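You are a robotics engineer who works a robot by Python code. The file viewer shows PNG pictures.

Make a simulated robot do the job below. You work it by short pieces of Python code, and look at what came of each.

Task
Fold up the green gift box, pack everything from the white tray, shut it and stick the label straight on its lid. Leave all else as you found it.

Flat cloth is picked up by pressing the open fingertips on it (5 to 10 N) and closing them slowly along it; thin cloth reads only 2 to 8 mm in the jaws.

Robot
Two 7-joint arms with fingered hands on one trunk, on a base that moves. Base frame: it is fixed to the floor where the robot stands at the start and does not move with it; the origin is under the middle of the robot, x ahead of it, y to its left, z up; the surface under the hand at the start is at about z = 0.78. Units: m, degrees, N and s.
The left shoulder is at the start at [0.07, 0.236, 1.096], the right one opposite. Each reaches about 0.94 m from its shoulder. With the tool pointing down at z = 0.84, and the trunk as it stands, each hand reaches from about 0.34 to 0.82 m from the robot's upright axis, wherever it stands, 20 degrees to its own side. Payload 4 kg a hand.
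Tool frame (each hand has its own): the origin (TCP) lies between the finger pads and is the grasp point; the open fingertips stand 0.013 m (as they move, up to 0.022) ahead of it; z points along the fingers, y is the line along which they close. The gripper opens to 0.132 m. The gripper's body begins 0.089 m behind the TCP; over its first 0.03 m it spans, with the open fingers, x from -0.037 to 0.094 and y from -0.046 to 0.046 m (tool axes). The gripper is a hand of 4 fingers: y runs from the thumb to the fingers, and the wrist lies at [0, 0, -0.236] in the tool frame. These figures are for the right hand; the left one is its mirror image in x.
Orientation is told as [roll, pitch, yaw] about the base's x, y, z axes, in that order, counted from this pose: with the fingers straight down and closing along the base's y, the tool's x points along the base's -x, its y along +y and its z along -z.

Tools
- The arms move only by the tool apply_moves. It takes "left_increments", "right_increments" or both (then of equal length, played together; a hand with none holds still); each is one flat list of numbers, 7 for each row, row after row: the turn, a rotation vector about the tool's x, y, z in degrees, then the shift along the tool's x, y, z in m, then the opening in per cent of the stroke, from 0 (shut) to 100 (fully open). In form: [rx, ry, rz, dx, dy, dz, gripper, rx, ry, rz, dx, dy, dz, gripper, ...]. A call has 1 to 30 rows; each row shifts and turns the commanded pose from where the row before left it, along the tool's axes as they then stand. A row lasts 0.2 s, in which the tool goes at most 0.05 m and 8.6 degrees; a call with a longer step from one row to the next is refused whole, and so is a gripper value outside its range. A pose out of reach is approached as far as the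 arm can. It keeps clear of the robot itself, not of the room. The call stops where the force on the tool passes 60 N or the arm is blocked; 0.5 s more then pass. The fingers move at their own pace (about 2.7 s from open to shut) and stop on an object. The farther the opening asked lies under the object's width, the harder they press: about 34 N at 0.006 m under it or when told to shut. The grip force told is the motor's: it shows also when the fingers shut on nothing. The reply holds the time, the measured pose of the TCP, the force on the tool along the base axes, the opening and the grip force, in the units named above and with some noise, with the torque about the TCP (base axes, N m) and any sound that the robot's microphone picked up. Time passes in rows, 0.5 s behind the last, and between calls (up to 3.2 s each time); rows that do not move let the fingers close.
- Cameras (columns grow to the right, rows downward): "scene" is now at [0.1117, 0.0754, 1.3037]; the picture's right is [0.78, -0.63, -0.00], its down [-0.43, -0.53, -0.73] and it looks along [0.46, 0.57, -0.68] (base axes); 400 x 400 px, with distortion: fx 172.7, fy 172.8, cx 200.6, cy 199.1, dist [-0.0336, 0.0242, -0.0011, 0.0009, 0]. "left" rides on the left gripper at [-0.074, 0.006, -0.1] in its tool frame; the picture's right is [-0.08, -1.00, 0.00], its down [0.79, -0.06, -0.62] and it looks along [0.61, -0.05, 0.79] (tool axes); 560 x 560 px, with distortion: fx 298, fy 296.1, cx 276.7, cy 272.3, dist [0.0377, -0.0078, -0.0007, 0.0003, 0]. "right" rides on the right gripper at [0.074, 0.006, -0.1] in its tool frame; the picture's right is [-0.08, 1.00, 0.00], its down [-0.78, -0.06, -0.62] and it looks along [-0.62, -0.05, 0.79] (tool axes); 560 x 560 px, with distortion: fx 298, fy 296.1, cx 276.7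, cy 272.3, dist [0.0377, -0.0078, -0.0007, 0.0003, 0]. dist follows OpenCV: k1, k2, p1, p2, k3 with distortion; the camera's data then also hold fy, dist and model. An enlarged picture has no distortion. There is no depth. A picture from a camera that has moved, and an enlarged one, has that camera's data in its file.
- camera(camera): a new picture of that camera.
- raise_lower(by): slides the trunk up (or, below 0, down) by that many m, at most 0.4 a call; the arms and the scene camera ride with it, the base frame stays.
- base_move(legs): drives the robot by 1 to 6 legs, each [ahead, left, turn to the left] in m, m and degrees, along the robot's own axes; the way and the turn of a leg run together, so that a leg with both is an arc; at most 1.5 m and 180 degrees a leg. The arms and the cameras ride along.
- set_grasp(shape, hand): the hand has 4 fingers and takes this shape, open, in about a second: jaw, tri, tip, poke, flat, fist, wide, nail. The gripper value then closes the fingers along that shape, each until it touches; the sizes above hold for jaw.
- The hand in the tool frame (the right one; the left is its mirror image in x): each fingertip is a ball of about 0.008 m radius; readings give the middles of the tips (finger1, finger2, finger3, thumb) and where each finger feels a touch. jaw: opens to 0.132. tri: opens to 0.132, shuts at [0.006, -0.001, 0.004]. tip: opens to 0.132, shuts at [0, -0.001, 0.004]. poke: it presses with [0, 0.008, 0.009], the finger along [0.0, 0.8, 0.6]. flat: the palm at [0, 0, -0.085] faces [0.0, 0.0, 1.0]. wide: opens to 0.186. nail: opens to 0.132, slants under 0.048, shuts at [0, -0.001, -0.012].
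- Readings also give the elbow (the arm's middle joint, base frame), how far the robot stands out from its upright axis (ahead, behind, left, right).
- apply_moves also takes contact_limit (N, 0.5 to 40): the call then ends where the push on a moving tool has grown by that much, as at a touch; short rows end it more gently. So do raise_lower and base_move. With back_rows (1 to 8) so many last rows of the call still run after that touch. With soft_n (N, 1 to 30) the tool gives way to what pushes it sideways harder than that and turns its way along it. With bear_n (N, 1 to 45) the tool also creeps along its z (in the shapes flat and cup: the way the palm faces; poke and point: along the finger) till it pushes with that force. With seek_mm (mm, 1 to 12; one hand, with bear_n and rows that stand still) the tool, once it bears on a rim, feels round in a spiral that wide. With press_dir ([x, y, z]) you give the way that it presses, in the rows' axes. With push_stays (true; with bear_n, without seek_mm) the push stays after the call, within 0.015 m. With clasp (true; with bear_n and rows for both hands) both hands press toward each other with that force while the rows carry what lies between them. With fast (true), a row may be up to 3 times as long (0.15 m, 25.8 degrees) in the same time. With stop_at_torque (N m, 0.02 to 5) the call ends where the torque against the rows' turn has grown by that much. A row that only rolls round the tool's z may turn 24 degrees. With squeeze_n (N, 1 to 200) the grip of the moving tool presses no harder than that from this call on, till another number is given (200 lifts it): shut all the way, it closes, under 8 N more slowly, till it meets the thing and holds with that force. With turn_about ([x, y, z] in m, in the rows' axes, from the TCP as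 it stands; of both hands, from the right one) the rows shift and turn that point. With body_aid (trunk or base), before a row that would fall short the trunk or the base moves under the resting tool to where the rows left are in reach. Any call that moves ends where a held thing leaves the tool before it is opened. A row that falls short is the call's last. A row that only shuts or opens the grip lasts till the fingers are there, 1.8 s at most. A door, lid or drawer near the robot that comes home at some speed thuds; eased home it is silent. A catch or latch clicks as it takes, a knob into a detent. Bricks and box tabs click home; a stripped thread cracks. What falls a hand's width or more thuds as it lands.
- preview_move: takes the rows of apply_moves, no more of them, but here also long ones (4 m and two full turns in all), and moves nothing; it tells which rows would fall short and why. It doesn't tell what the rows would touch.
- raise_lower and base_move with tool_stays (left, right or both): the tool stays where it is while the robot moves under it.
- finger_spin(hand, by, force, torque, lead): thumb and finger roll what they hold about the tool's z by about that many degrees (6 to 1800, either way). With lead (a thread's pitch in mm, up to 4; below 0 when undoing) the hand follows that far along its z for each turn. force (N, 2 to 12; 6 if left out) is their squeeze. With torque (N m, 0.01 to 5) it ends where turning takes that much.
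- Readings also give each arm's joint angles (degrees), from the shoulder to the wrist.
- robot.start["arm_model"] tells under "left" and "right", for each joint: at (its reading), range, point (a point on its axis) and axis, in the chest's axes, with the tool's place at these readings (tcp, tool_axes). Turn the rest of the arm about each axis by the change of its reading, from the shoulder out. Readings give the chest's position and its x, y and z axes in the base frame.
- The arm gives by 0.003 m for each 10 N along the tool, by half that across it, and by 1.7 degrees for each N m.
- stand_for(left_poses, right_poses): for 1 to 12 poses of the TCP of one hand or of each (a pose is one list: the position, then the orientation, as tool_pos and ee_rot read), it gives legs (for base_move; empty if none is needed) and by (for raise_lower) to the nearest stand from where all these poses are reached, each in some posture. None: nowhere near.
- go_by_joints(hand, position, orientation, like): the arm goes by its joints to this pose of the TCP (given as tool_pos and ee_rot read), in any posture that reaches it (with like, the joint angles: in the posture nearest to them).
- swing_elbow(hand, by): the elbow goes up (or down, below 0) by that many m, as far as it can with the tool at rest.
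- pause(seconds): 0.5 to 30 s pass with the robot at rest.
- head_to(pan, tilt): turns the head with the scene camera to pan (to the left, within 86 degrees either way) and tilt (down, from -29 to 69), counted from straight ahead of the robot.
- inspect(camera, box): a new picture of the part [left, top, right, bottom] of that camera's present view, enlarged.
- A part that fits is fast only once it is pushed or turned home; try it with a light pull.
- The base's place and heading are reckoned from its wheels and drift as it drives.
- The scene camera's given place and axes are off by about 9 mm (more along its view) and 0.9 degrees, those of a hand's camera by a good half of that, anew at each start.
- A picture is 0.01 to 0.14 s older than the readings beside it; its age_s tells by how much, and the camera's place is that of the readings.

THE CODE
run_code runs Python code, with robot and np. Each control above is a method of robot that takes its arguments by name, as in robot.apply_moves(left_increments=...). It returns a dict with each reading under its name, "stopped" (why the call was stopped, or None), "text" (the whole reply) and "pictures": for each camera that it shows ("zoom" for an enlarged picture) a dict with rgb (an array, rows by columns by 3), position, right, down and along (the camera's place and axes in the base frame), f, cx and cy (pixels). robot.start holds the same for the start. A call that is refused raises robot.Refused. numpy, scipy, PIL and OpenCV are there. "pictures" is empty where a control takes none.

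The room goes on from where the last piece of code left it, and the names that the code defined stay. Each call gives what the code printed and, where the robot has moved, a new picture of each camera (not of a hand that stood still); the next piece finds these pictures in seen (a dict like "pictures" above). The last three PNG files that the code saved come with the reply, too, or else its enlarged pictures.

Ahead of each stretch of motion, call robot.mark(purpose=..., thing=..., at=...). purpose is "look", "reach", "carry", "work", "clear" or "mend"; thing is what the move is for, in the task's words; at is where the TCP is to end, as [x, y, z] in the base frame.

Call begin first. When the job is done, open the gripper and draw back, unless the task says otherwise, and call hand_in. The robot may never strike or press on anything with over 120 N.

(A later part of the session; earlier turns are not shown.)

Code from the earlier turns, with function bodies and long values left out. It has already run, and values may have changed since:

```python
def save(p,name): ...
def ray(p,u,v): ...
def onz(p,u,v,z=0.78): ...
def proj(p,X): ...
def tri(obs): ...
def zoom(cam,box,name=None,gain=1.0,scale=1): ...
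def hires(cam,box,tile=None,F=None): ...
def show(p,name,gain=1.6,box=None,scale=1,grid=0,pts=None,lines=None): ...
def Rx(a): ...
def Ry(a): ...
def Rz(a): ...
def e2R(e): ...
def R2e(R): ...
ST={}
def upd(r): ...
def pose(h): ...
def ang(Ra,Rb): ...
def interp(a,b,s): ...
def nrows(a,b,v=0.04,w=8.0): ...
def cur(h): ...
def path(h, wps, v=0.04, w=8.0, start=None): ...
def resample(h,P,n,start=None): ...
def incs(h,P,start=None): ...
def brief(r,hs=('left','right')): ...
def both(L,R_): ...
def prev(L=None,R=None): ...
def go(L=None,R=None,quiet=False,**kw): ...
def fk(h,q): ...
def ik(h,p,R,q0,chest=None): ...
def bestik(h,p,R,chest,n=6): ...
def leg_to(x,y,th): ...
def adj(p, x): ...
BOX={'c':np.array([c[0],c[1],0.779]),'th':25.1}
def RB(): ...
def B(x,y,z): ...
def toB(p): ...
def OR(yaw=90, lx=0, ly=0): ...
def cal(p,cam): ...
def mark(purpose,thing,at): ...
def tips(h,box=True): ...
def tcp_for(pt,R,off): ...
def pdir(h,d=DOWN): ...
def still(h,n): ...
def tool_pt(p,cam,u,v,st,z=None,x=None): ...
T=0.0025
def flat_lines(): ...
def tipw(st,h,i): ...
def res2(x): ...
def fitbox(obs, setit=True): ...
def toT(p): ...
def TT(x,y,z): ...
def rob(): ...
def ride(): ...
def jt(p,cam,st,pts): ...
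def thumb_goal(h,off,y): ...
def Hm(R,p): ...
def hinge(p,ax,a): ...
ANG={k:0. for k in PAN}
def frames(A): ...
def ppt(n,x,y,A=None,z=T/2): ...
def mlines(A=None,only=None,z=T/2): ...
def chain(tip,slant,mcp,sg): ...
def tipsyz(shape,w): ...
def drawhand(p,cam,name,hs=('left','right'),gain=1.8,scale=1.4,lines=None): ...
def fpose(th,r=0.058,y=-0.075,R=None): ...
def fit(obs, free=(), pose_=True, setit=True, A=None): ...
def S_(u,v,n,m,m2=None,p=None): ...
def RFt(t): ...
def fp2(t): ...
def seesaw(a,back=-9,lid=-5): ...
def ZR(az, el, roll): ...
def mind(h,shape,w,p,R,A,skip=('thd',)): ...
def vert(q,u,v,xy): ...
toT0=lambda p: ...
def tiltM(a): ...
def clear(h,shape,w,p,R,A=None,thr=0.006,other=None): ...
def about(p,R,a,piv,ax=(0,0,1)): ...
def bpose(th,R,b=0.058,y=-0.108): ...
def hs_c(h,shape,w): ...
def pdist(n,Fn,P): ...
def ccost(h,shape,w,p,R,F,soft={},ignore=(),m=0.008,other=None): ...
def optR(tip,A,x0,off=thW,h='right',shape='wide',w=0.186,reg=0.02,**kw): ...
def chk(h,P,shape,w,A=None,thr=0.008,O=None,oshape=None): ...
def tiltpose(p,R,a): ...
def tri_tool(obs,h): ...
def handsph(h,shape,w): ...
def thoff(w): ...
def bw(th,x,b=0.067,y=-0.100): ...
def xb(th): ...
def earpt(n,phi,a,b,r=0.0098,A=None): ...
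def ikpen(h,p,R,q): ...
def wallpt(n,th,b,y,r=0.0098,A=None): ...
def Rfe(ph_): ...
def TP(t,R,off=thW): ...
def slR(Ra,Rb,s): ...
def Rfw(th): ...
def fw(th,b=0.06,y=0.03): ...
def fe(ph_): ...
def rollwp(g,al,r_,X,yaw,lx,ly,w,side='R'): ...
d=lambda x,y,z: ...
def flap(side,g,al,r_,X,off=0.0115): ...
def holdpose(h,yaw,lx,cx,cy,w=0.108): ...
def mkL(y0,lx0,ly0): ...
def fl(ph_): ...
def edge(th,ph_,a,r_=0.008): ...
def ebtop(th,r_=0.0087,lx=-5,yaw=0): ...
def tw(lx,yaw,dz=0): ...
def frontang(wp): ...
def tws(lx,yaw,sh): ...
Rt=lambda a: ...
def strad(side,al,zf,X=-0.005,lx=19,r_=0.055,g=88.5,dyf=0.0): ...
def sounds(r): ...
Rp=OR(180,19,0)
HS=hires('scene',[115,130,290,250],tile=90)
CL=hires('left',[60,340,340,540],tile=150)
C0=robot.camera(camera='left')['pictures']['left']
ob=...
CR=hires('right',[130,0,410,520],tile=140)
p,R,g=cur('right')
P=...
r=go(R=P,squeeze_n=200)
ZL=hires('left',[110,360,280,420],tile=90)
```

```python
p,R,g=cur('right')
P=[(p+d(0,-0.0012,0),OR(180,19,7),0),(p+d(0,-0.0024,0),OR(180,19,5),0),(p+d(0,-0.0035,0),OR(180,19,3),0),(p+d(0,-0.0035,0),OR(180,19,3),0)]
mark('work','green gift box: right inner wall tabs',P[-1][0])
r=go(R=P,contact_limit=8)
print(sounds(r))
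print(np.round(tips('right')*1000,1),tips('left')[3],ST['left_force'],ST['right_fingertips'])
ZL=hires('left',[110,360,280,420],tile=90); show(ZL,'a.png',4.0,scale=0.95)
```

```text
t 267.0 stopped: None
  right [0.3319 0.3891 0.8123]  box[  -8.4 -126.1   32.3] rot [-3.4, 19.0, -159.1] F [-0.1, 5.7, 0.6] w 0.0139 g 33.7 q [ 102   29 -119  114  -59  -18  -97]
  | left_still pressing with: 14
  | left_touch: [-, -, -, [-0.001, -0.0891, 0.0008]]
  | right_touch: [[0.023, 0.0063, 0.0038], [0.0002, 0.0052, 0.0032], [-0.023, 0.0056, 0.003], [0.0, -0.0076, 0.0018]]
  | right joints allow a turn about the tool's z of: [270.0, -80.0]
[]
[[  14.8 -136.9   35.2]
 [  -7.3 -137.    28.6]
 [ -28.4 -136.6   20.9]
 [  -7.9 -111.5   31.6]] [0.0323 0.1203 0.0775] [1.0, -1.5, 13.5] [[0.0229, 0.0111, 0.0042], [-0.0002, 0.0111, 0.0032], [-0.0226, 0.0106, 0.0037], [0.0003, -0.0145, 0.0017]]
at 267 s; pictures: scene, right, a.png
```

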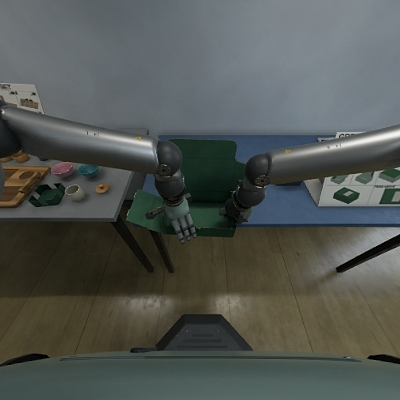

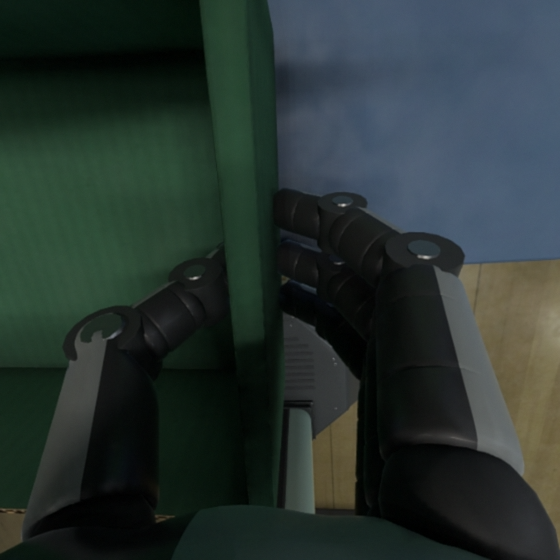

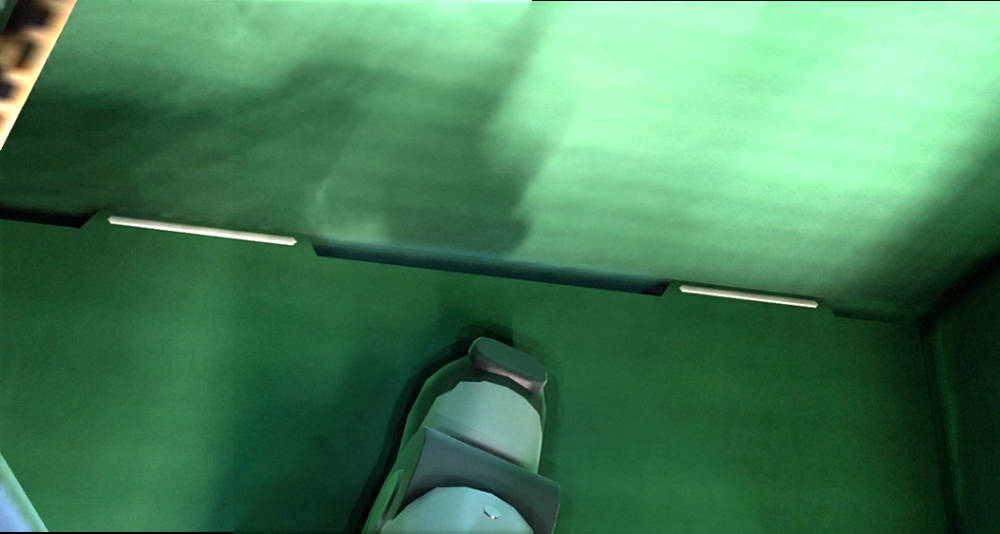

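```python
Z=robot.inspect(camera='scene',box=[205,195,255,245])['pictures']['zoom']; show(Z,'a.png',2.5,scale=2.4)
ZR_=hires('right',[150,0,330,520],tile=100); show(ZR_,'b.png',3.0,scale=0.36)
ZL=hires('left',[70,360,300,520],tile=100); show(ZL,'c.png',4.0,scale=0.8)
```

```text
at 267 s; pictures: a.png, b.png, c.png
```

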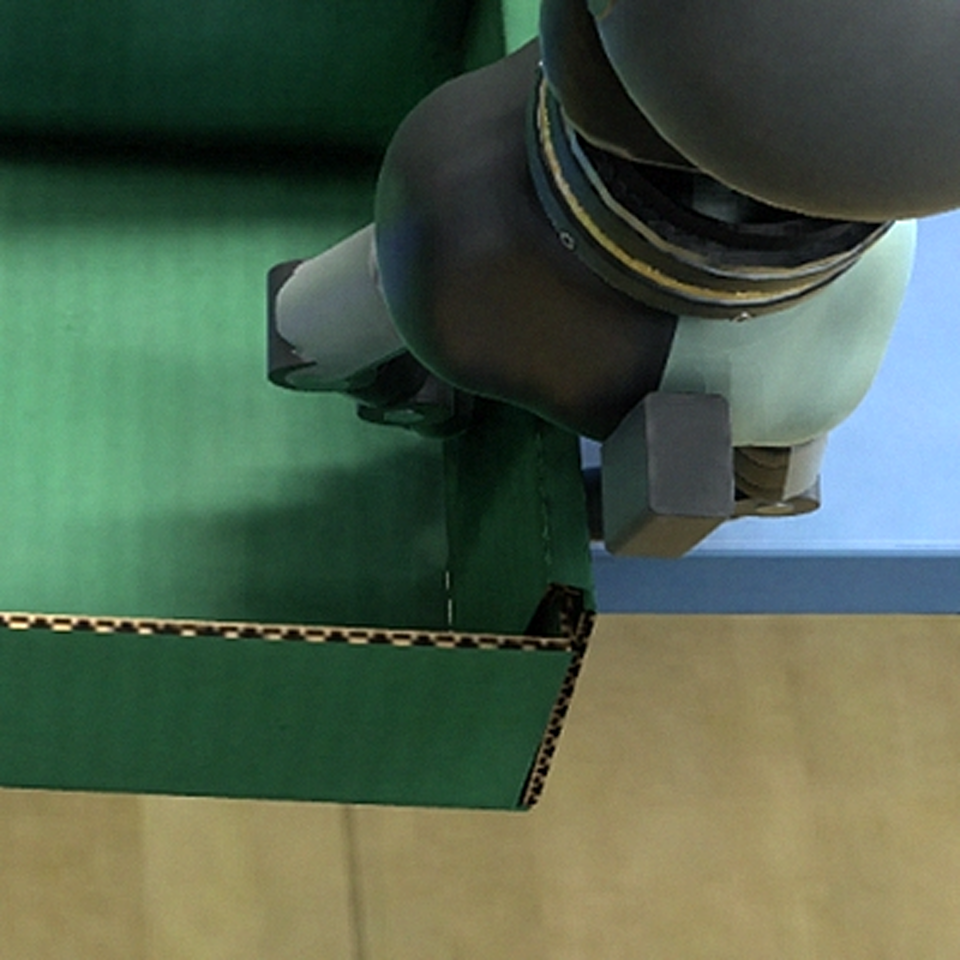

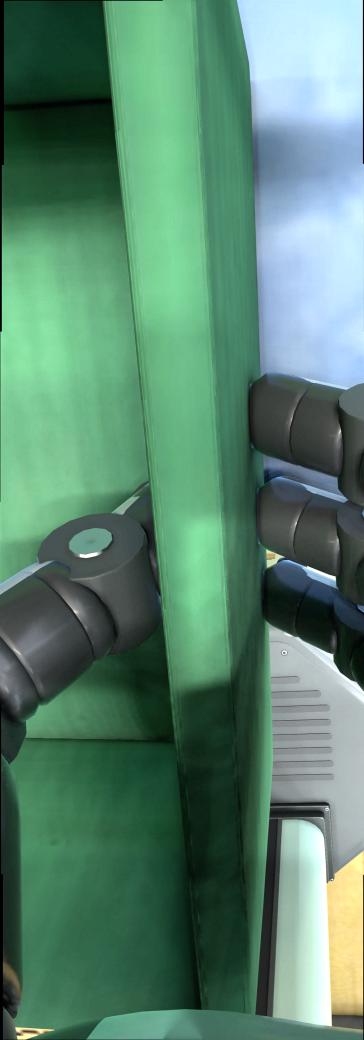

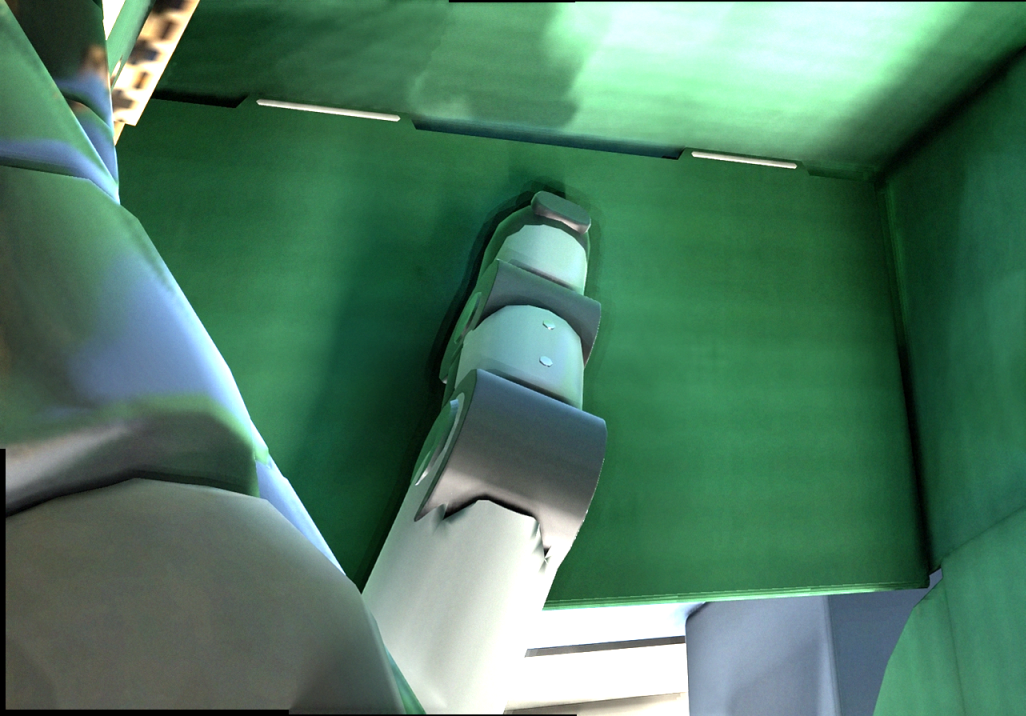

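```python
def plane(p,cam,a,b,s):
    q=cal(p,cam); o,d1=ray(q,a[0]/s,a[1]/s); _,d2=ray(q,b[0]/s,b[1]/s); n=np.cross(d1,d2); n/=np.linalg.norm(n)
    return toB(o),RB().T@n
def yat(pl,z,X=0): o,n=pl; return o[1]-(n[0]*(X-o[0])+n[2]*(z-o[2]))/n[1]
def zat(pl,y,X=0): o,n=pl; return o[2]-(n[0]*(X-o[0])+n[1]*(y-o[1]))/n[2]
pin=plane(ZR_,'right',(104,0),(203,1010),.36); pout=plane(ZR_,'right',(192,0),(250,1010),.36); pbot=plane(ZR_,'right',(249,70),(272,750),.36)
print('cam',pin[0])
for X in (-0.05,0,0.05): print(X,'inner top',round(yat(pin,0.084,X)*1000,1),'outer top',round(yat(pout,0.082,X)*1000,1),'outer foot',round(yat(pbot,0.001,X)*1000,1))
ptop=plane(ZL,'left',(548,607),(928,587),.8); pedge=plane(ZL,'left',(416,128),(675,158),.8); ptab=plane(ZL,'left',(250,95),(690,148),.8)
print('cam',ptop[0],'top z',[round(zat(ptop,y)*1000,1) for y in (-0.119,-0.122)],'edge z',[round(zat(pedge,y)*1000,1) for y in (-0.115,-0.118,-0.121)],'tab z',[round(zat(ptab,y)*1000,1) for y in (-0.115,-0.118,-0.121)])
pr,Rr=pose('right'); print([np.round(toB(pr+Rr@np.array(t))*1000,1) for t in ST['right_touch']] if not isinstance(ST['right_touch'],str) else ST['right_touch'])
# floor corner of the back wall seen by the left camera
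print(np.round(toB(onz(cal(ZL,'left'),878/.8,178/.8,0.7825))*1000,1))
```

```text
cam [ 0.0296 -0.1421  0.1527]
-0.05 inner top -123.2 outer top -131.0 outer foot -130.2
0 inner top -123.5 outer top -131.3 outer foot -130.5
0.05 inner top -123.7 outer top -131.7 outer foot -130.8
cam [-0.1034  0.1318  0.1457] top z [np.float64(83.7), np.float64(83.0)] edge z [np.float64(7.5), np.float64(5.8), np.float64(4.1)] tab z [np.float64(4.9), np.float64(3.2), np.float64(1.5)]
[array([  14.7, -132.1,   35.8]), array([  -7.1, -131.1,   29.1]), array([ -29.1, -131.6,   21.7]), array([  -8. , -118.4,   31. ])]
[  78.8 -122.5    2.5]
at 267 s; pictures: none, as the robot has not moved
```

```python
q=cal(Z,'scene'); f_=lambda u,v,z:np.round(toB(onz(q,u/2.4,v/2.4,0.78+z))*1000,1)
print('tab',f_(449,600,0.0045),'outer foot',f_(537,808,0.001),'outer top',f_(596,613,0.0805),'spine inner',f_(553,586,0.084),'spine outer',f_(583,591,0.081),'front wall top',f_(575,645,0.0765))
Z2=robot.inspect(camera='scene',box=[222,218,244,240])['pictures']['zoom']; show(Z2,'a.png',3.2,scale=2.4)
# the left slots, for their place against the crease
ZS=hires('left',[280,110,460,240],tile=95); show(ZS,'b.png',3.5,scale=0.9)
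```

```text
tab [ -41.3 -114.6    4.5] outer foot [ -86.1 -129.9    1. ] outer top [ -88.8 -129.3   80.5] spine inner [ -85.7 -121.3   84. ] spine outer [ -84.6 -127.2   81. ] front wall top [ -93.2 -125.7   76.5]
at 267 s; pictures: a.png, b.png
```

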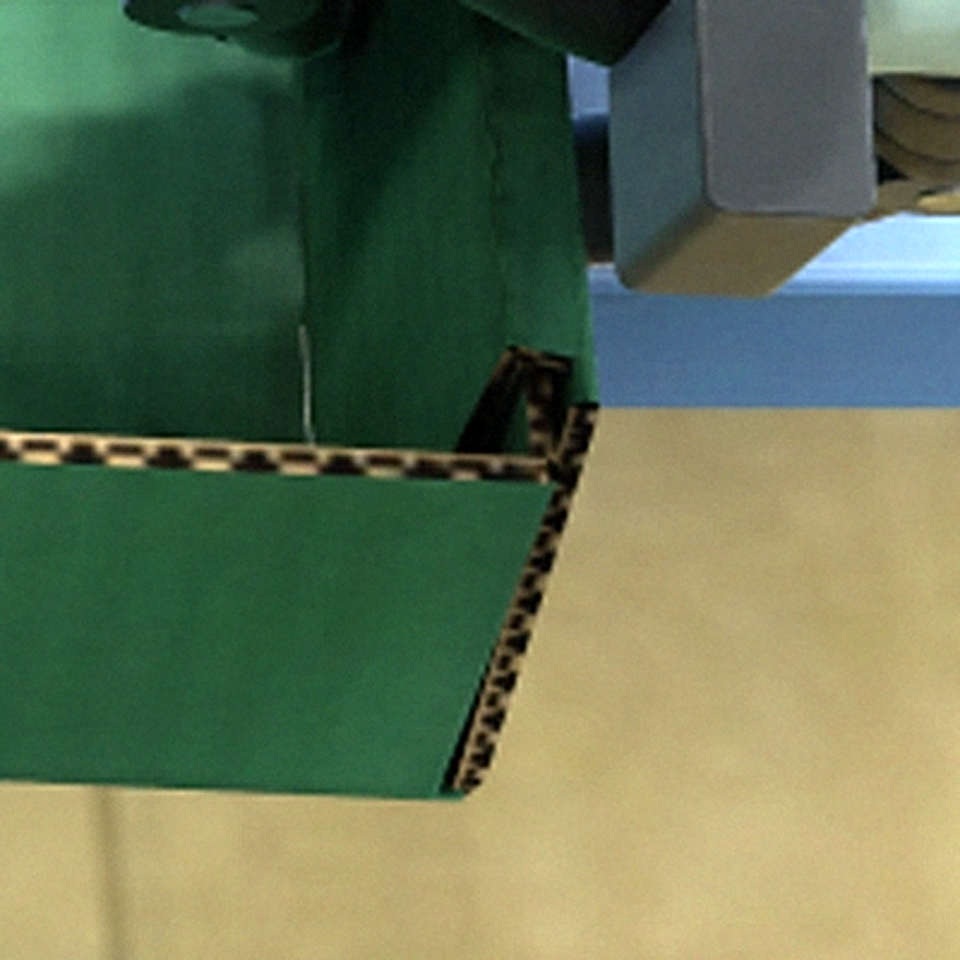

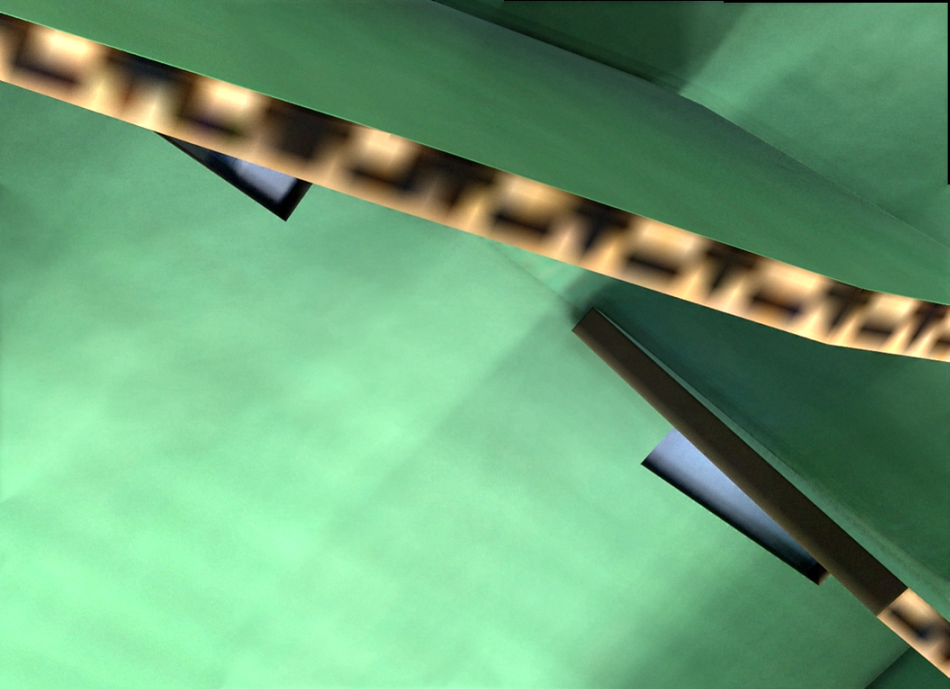

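```python
p,R,g=cur('right'); Rp=OR(180,17,0); pb=toB(p)
pl_=B(-0.006,pb[1]+0.002,0.0195)
P=[(p+d(0,0.001,0),R,12),(p+d(0,0.0015,-0.002),slR(R,Rp,.4),13),(p*0.4+pl_*0.6,slR(R,Rp,.8),13),(pl_,Rp,13),(pl_,Rp,0),(pl_,Rp,0),(pl_,Rp,0)]
mark('work','green gift box: right inner wall tabs',P[-1][0])
r=go(R=P)
print(sounds(r))
print(np.round(tips('right')*1000,1),tips('left')[3],ST['left_force'],ST['right_fingertips'])
ZL=hires('left',[110,360,280,420],tile=90); show(ZL,'a.png',4.0,scale=0.95)
```

```text
t 269.9 stopped: None
  right [0.3348 0.3851 0.8008]  box[  -7.1 -130.9   20.8] rot [0.6, 16.8, -159.6] F [1.0, -4.9, 1.5] w 0.0106 g 34.4 q [ 101   25 -120  110  -62  -15  -95]
  | left_mean force: [-0.68, -0.18, 13.49]
  | left_still pressing with: 14
  | left_touch: [-, -, -, [-0.0002, -0.0894, 0.001]]
  | right_mean force: [0.21, -3.88, 3.89]
  | right_touch: [[0.0231, -0.0005, 0.0043], [-0.0001, -0.0001, 0.0038], [-0.0229, -0.0002, 0.0052], [-0.0002, -0.0098, 0.0008]]
  | right joints allow a turn about the tool's z of: [270.0, -80.0]
[]
[[  15.9 -136.1   24. ]
 [  -5.9 -135.6   16.3]
 [ -28.3 -135.6   10.2]
 [  -6.9 -114.7   19.2]] [0.0325 0.1206 0.0807] [-1.3, -0.1, 13.5] [[0.023, 0.0051, 0.0037], [-0.0001, 0.0047, 0.0047], [-0.0233, 0.0048, 0.0041], [-0.0003, -0.0162, 0.0014]]
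at 270 s; pictures: scene, right, a.png
```

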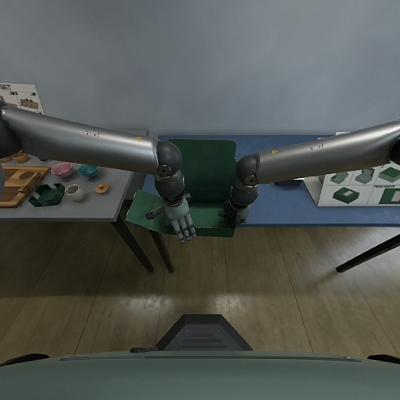

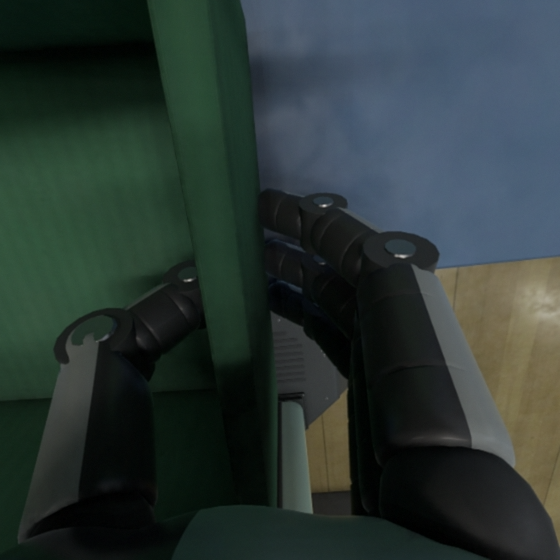

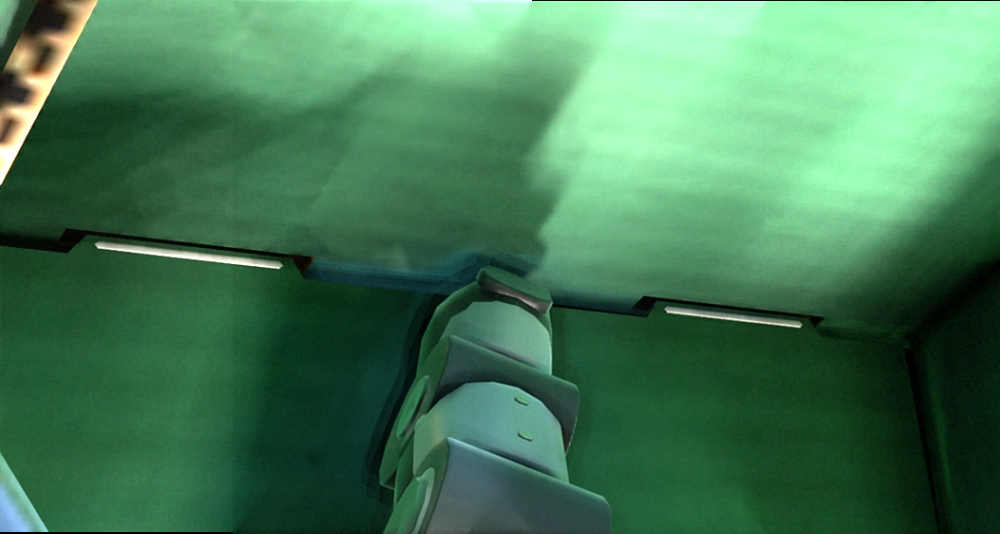

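```python
p,R,g=cur('right'); fo=np.array([0,0.0047,0.0045]); fp=p+R@fo
P=[]
for a,dz in ((-4,-0.0004),(-8,-0.0008),(-12,-0.0012),(-12,-0.0012)):
    R_=RB()@Rx(a)@RB().T@R; P.append((fp+d(0,0,dz)-R_@fo,R_,0))
mark('work','green gift box: right inner wall tabs',P[-1][0])
r=go(R=P)
print(sounds(r))
print(np.round(tips('right')*1000,1),tips('left')[3],ST['left_force'],ST['right_fingertips'])
ZL=hires('left',[110,360,280,420],tile=90); show(ZL,'a.png',4.0,scale=0.95)
```

```text
t 271.0 stopped: None
  right [0.3357 0.3879 0.799 ]  box[  -5.3 -128.6   19. ] rot [12.7, 16.6, -156.1] F [0.5, -3.6, 8.1] w 0.0098 g 33.9 q [ 102   13 -122  104  -72  -12  -90]
  | left_still pressing with: 14
  | left_touch: [-, -, -, [-0.0002, -0.0895, 0.0011]]
  | right_touch: [[0.0235, 0.0027, 0.0038], [0.0003, 0.0021, 0.0031], [-0.0229, -0.001, 0.0027], [-0.0005, -0.0082, 0.002]]
  | right joints allow a turn about the tool's z of: [260.0, -90.0]
[]
[[  17.5 -135.1   21.7]
 [  -4.1 -135.5   15.1]
 [ -26.  -133.7    9.6]
 [  -4.1 -114.1   15.3]] [0.0314 0.1209 0.0789] [0.1, -0.5, 14.3] [[0.0222, 0.0068, 0.0054], [-0.0003, 0.0059, 0.0054], [-0.0228, 0.0032, 0.0038], [0.0009, -0.015, 0.0009]]
at 271 s; pictures: scene, right, a.png
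```

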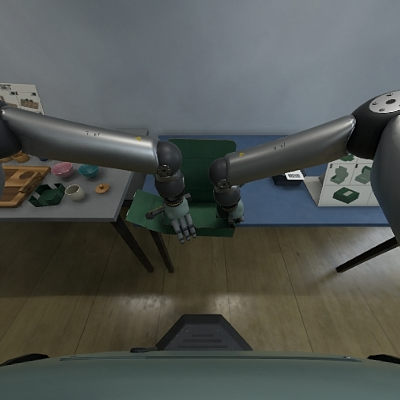

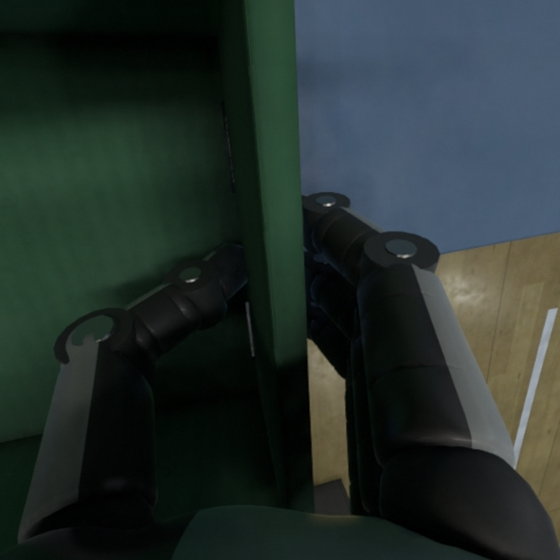

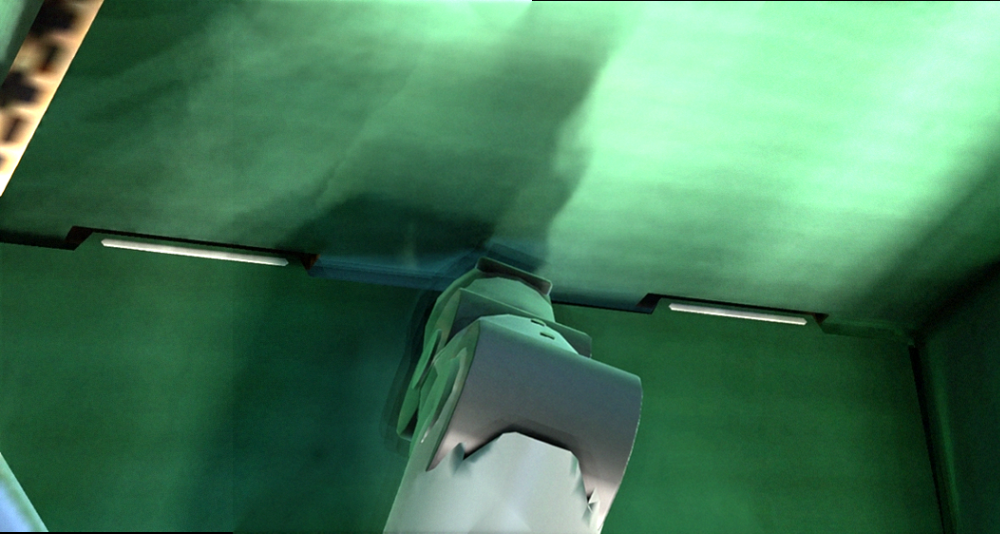

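```python
p,R,g=cur('right')
mark('work','green gift box: right inner wall tabs',p)
r=go(R=[(p+d(0,0,-0.0003*i),R,0) for i in (1,2,3)],squeeze_n=13)
print(sounds(r))
print(np.round(tips('right')*1000,1),tips('left')[3],ST['left_force'],ST['right_fingertips'])
ZL=hires('left',[110,360,280,420],tile=90); show(ZL,'a.png',4.0,scale=0.95)
```

```text
t 272.1 stopped: None
  right [0.3354 0.3877 0.7995]  box[  -5.7 -128.7   19.5] rot [12.7, 16.6, -156.1] F [1.7, -5.0, 11.2] w 0.0089 g 13.2 q [ 102   13 -122  104  -72  -12  -90]
  | left_still pressing with: 14
  | left_touch: [-, -, -, [-0.0002, -0.0894, 0.0011]]
  | right_touch: [[0.0238, 0.0017, 0.0037], [0.0001, 0.0008, 0.0035], [-0.0226, -0.0014, 0.0034], [-0.0019, -0.0109, 0.0045]]
  | right joints allow a turn about the tool's z of: [260.0, -90.0]
[]
[[  18.  -135.5   21.7]
 [  -4.4 -135.5   15.6]
 [ -26.5 -135.9    9.9]
 [  -4.9 -113.5   14.6]] [0.0315 0.121  0.079 ] [0.5, 1.6, 13.2] [[0.0229, 0.007, 0.0062], [-0.0003, 0.0059, 0.0054], [-0.0231, 0.0052, 0.0044], [0.0001, -0.0159, 0.0017]]
at 272 s; pictures: scene, a.png
```

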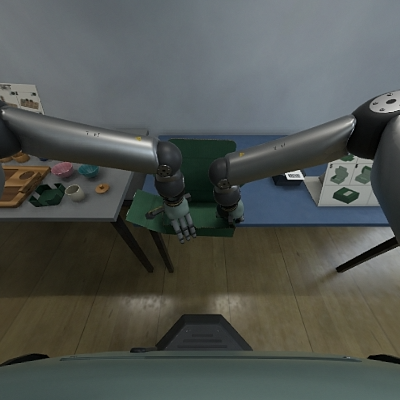

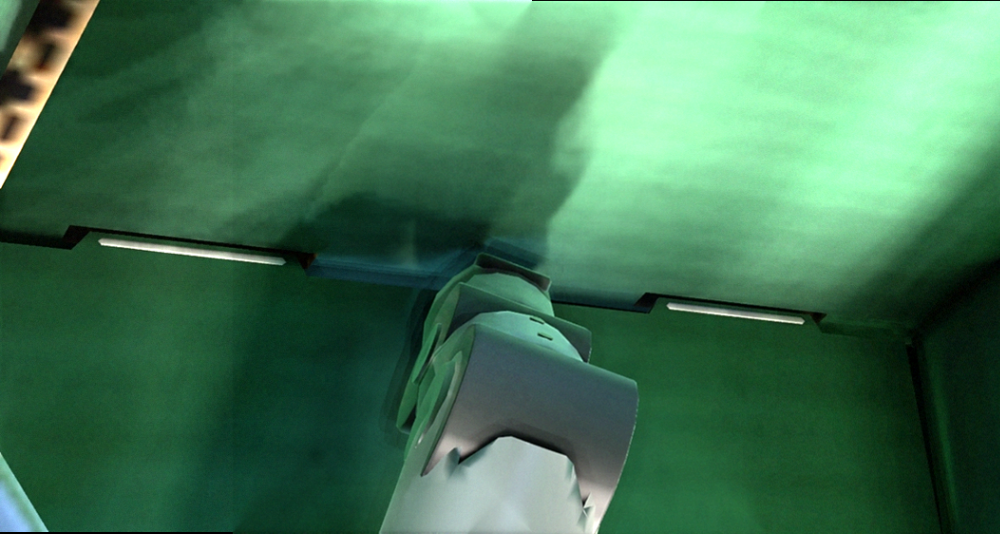

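```python
HS=hires('scene',[115,130,290,250],tile=90); C0=robot.camera(camera='left')['pictures']['left']
ANG.update(outR=90,spR=72,inR=108,outL=23.5,front=84,back=92,efL=75)
drawhand(HS,'scene','a.png',scale=1.3,hs=(),lines=mlines())
CR=hires('right',[170,0,350,520],tile=110); show(CR,'b.png',3.0,scale=0.4)
```

```text
at 272 s; pictures: a.png, b.png
```

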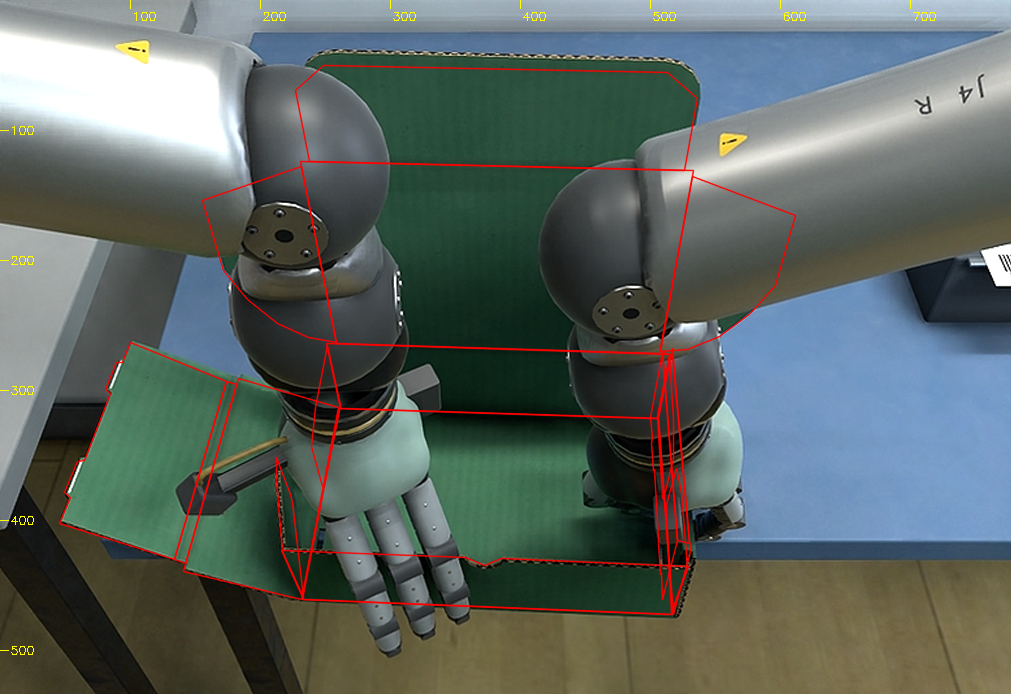

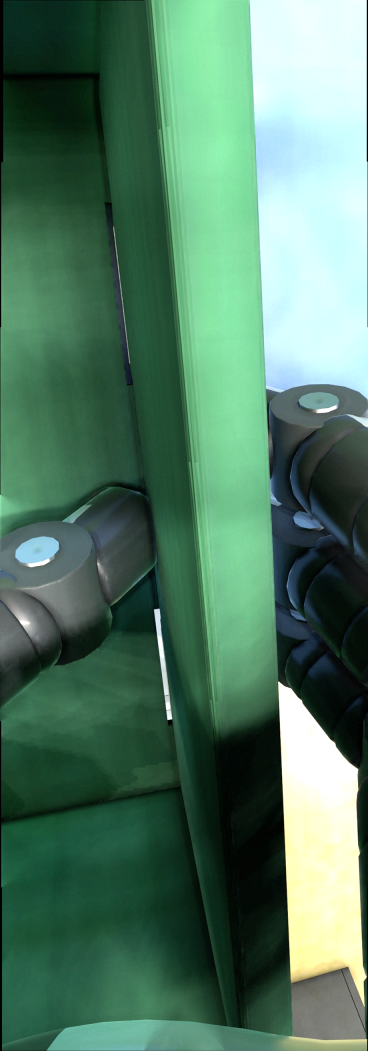

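```python
pin=plane(CR,'right',(153,0),(235,1020),.4); pout=plane(CR,'right',(249,0),(292,1030),.4)
print([ (X,round(yat(pin,0.083,X)*1000,1),round(yat(pout,0.081,X)*1000,1)) for X in (-0.05,0,0.05)])
BOX['c']=BOX['c']+d(0,-0.003,0)
pr,Rr,gr=cur('right'); cpt=pr+Rr@np.array([0,-0.004,0.003])
def rock(a,dz=0.002):
    R_=RB()@Rx(a)@RB().T@Rr; return (cpt+d(0,0,dz)-R_@np.array([0,-0.004,0.003]),R_,0)
PR=[rock(a,dz) for a,dz in ((2,0.001),(6,0.002),(11,0.003),(16,0.003),(20,0.003),(24,0.003))]
p0,R0,g0=cur('left'); Rk=OR(38,10,-8); thk=thoff(0.108); tk=B(0.047,-0.121,0.083+0.0087)
PL=path('left',[(p0+d(0.002,0,0.012),R0,86,1),(p0+d(0.0,0,0.04),R0,86,1),(p0+d(0.005,-0.015,0.07),slR(R0,Rk,.08),82,1),(B(-0.01,-0.02,0.125),slR(R0,Rk,.7),62),(TP(tk+[0,0,0.022],Rk,thk),Rk,58,4),(TP(tk+[0,0,0.008],Rk,thk),Rk,58,1)])
chk('left',PL,'wide',lambda i,b:b[2]/100*0.186,thr=0.008,O=PR,oshape=('right','wide',0.008))
print(clear('right','wide',0.008,PR[-1][0],PR[-1][1],ANG,0.008)); print(len(PL)); prev(PL,PR);
```

```text
[(-0.05, np.float64(-120.2), np.float64(-128.8)), (0, np.float64(-120.8), np.float64(-129.0)), (0.05, np.float64(-121.5), np.float64(-129.2))]
left 0 ['front~f3m -1']
left 13 ['HANDS thm~cam 14']
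left 14 ['spR~thd 7', 'inR~thd 8']
['floor~f3d 5', 'efR~thd 0', 'ebR~thd 4', 'outR~thd 2', 'spR~thp 1', 'inR~thd -6', 'table~f3d -1']
15
every row is in reach
left fingertips at the last pose, as now bent (base frame): [[0.266, 0.51, 0.85], [0.254, 0.49, 0.849], [0.242, 0.47, 0.849], [0.401, 0.398, 0.888]]
right fingertips at the last pose, as now bent (base frame): [[0.36, 0.39, 0.797], [0.338, 0.384, 0.791], [0.317, 0.378, 0.786], [0.33, 0.403, 0.799]]
at 272 s; pictures: scene
```

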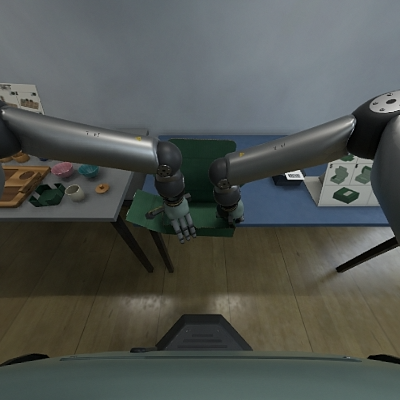

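```python
fo=np.array([0,0.006,0.0045]); fp=pr+Rr@fo
def rock(a,dz):
    R_=RB()@Rx(a)@RB().T@Rr; return (fp+d(0,-0.0005,dz)-R_@fo,R_,0)
PR=[rock(a,dz) for a,dz in ((1,0.002),(4,0.003),(8,0.0035),(12,0.0035),(16,0.0035),(19,0.0035))]
mark('reach','green gift box: top of the right wall',PL[-1][0])
r=go(L=[(p+[0,0,0.004],R,g) for p,R,g in PL],R=PR,squeeze_n=200)
print(sounds(r)); print(np.round(tips('right')*1000,1),np.round(tips('left')*1000,1))
HS=hires('scene',[150,130,270,250],tile=70); drawhand(HS,'scene','a.png',scale=1.3,hs=(),lines=mlines())
```

```text
t 276.3 stopped: None
  left [0.3288 0.443  0.867 ]  box[  7.7 -71.6  87. ] rot [-12.1, -0.6, 58.5] F [1.0, -0.1, -0.8] w 0.1067 g 0.0 q [ 110    4 -118   91  -52   12  -56]
  right [0.3346 0.3859 0.8006]  box[  -7.  -127.1   20.6] rot [-6.8, 16.5, -161.4] F [0.3, -0.5, -0.3] w 0.0077 g 33.8 q [ 101   32 -120  112  -56  -16  -99]
  | right_touch: [[0.0232, -0.0027, 0.0041], [-0.0002, -0.0022, 0.0046], [-0.0227, -0.0009, 0.0049], [0.0005, -0.0101, 0.002]]
  | left joints allow a turn about the tool's z of: [130.0, -170.0]
  | right joints allow a turn about the tool's z of: [280.0, -80.0]
[]
[[  15.  -130.7   22.7]
 [  -6.1 -129.8   16.8]
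 [ -28.1 -129.6    9.7]
 [  -6.  -109.6   19.4]] [[ -10.8  -10.4   69.2]
 [ -28.8  -23.8   68.9]
 [ -46.6  -39.    69.3]
 [  46.8 -121.5   96.3]]
at 276 s; pictures: scene, right, left, a.png
```

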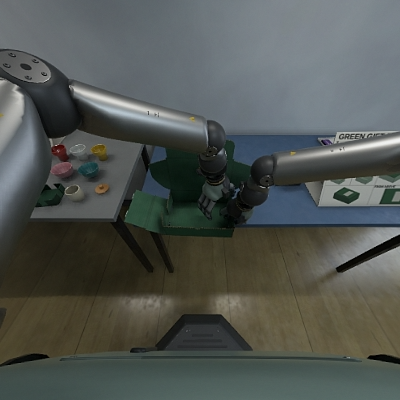

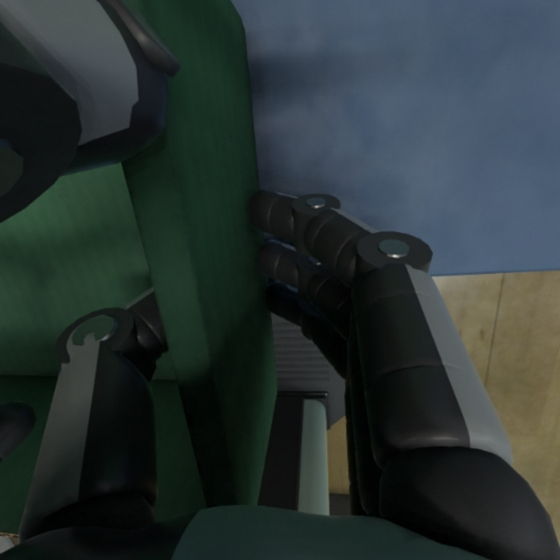

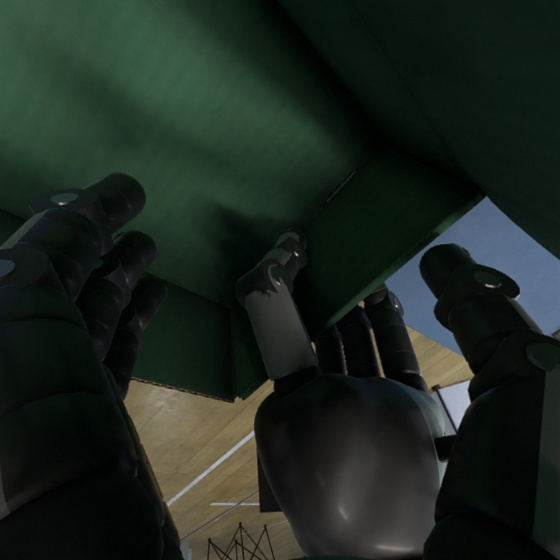

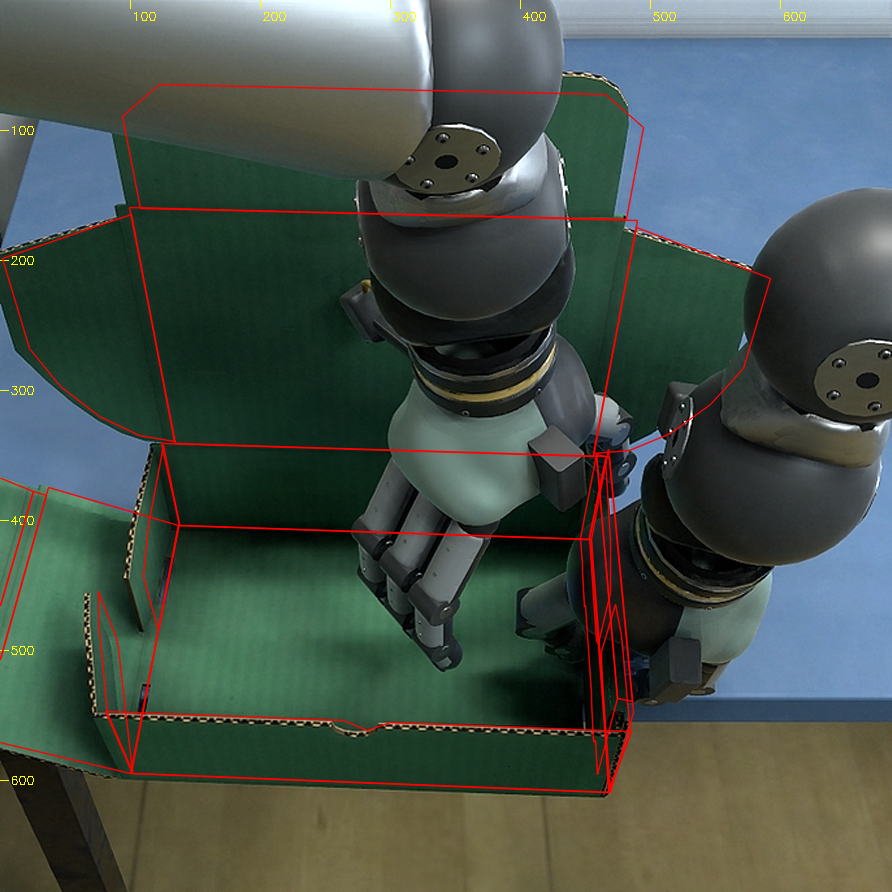

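```python
CR=hires('right',[60,0,300,520],tile=130); show(CR,'b.png',3.2,scale=0.45)
ZL=hires('left',[290,120,520,350],tile=120); show(ZL,'a.png',3.5,scale=0.85)
```

```text
at 276 s; pictures: b.png, a.png
```

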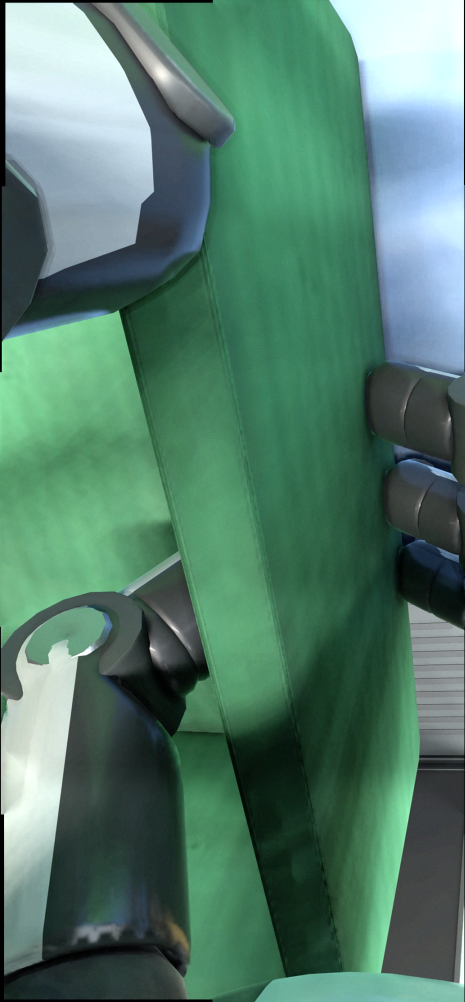

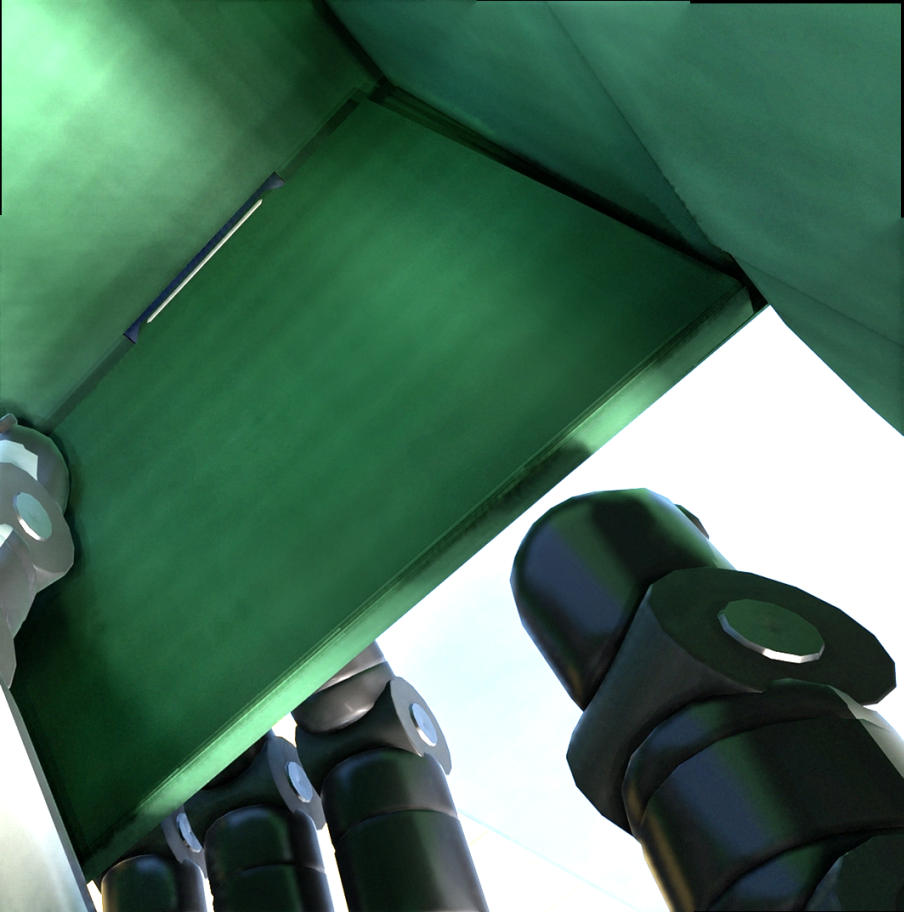

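```python
pin=plane(CR,'right',(125,315),(291,975),.45); pout=plane(CR,'right',(207,255),(342,970),.45)
lin=plane(ZL,'left',(742,285),(85,868),.85); lout=plane(ZL,'left',(762,310),(100,880),.85)
def inter(a,b,X):
    M=np.array([a[1][1:],b[1][1:]]); v=np.array([a[1]@a[0]-a[1][0]*X,b[1]@b[0]-b[1][0]*X]); return np.linalg.solve(M,v)
for X in (-0.05,0,0.047): print(X,np.round(inter(pin,lin,X)*1000,1),np.round(inter(pout,lout,X)*1000,1))
print(tips('left')[3])
```

```text
-0.05 [-117.5   86.4] [-124.2   83.7]
0 [-116.9   86.4] [-124.1   83.8]
0.047 [-116.4   86.4] [-124.    83.9]
[ 0.0468 -0.1215  0.0963]
at 276 s; pictures: none, as the robot has not moved
```

```python
p,R,g=cur('left')
mark('work','green gift box: top of the right wall',p+d(0,0.002,-0.006))
r=go(L=[(p+d(0,0.0022,-0.001),R,g)])
r=go(L=still('left',6),bear_n=25,press_dir=pdir('left'))
print(sounds(r)); print(np.round(tips('left')[3]*1000,1),ST['right_force'],ST['right_width'])
ZL=hires('left',[290,120,520,350],tile=120); show(ZL,'a.png',3.5,scale=0.85)
```

```text
t 277.0 stopped: None
  left [0.3276 0.4444 0.8684]  box[  7.1 -69.9  88.4] rot [-11.8, -0.5, 58.3] F [1.6, 0.0, 0.3] w 0.1067 g 0.0 q [ 110    4 -119   91  -52   12  -56]
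  | right_touch: [[0.0229, -0.0029, 0.004], [0.0002, -0.0019, 0.0049], [-0.0233, -0.0007, 0.0046], [0.0002, -0.0111, 0.0027]]
  | left joints allow a turn about the tool's z of: [130.0, -170.0]
t 278.7 stopped: None
  left [0.3289 0.4417 0.8456]  box[  7.3 -72.8  65.6] rot [-13.4, -0.5, 58.0] F [2.9, -4.8, 4.2] w 0.1089 g 0.0 q [ 107    4 -120   91  -50    9  -56]
  | left_mean force: [-0.97, -0.8, 9.36]
  | left_touch: [-, -, -, [-0.0046, -0.0628, 0.0009]]
  | right_mean force: [0.68, 0.54, -3.7]
  | right_touch: [[0.0234, -0.0039, 0.004], [0.0004, -0.0037, 0.0052], [-0.0226, -0.0013, 0.0034], [0.0008, -0.0125, 0.0023]]
  | left joints allow a turn about the tool's z of: [130.0, -180.0]
[]
[  47.5 -126.7   77.6] [-1.3, 4.5, -4.5] 0.0073
at 279 s; pictures: scene, left, a.png
```

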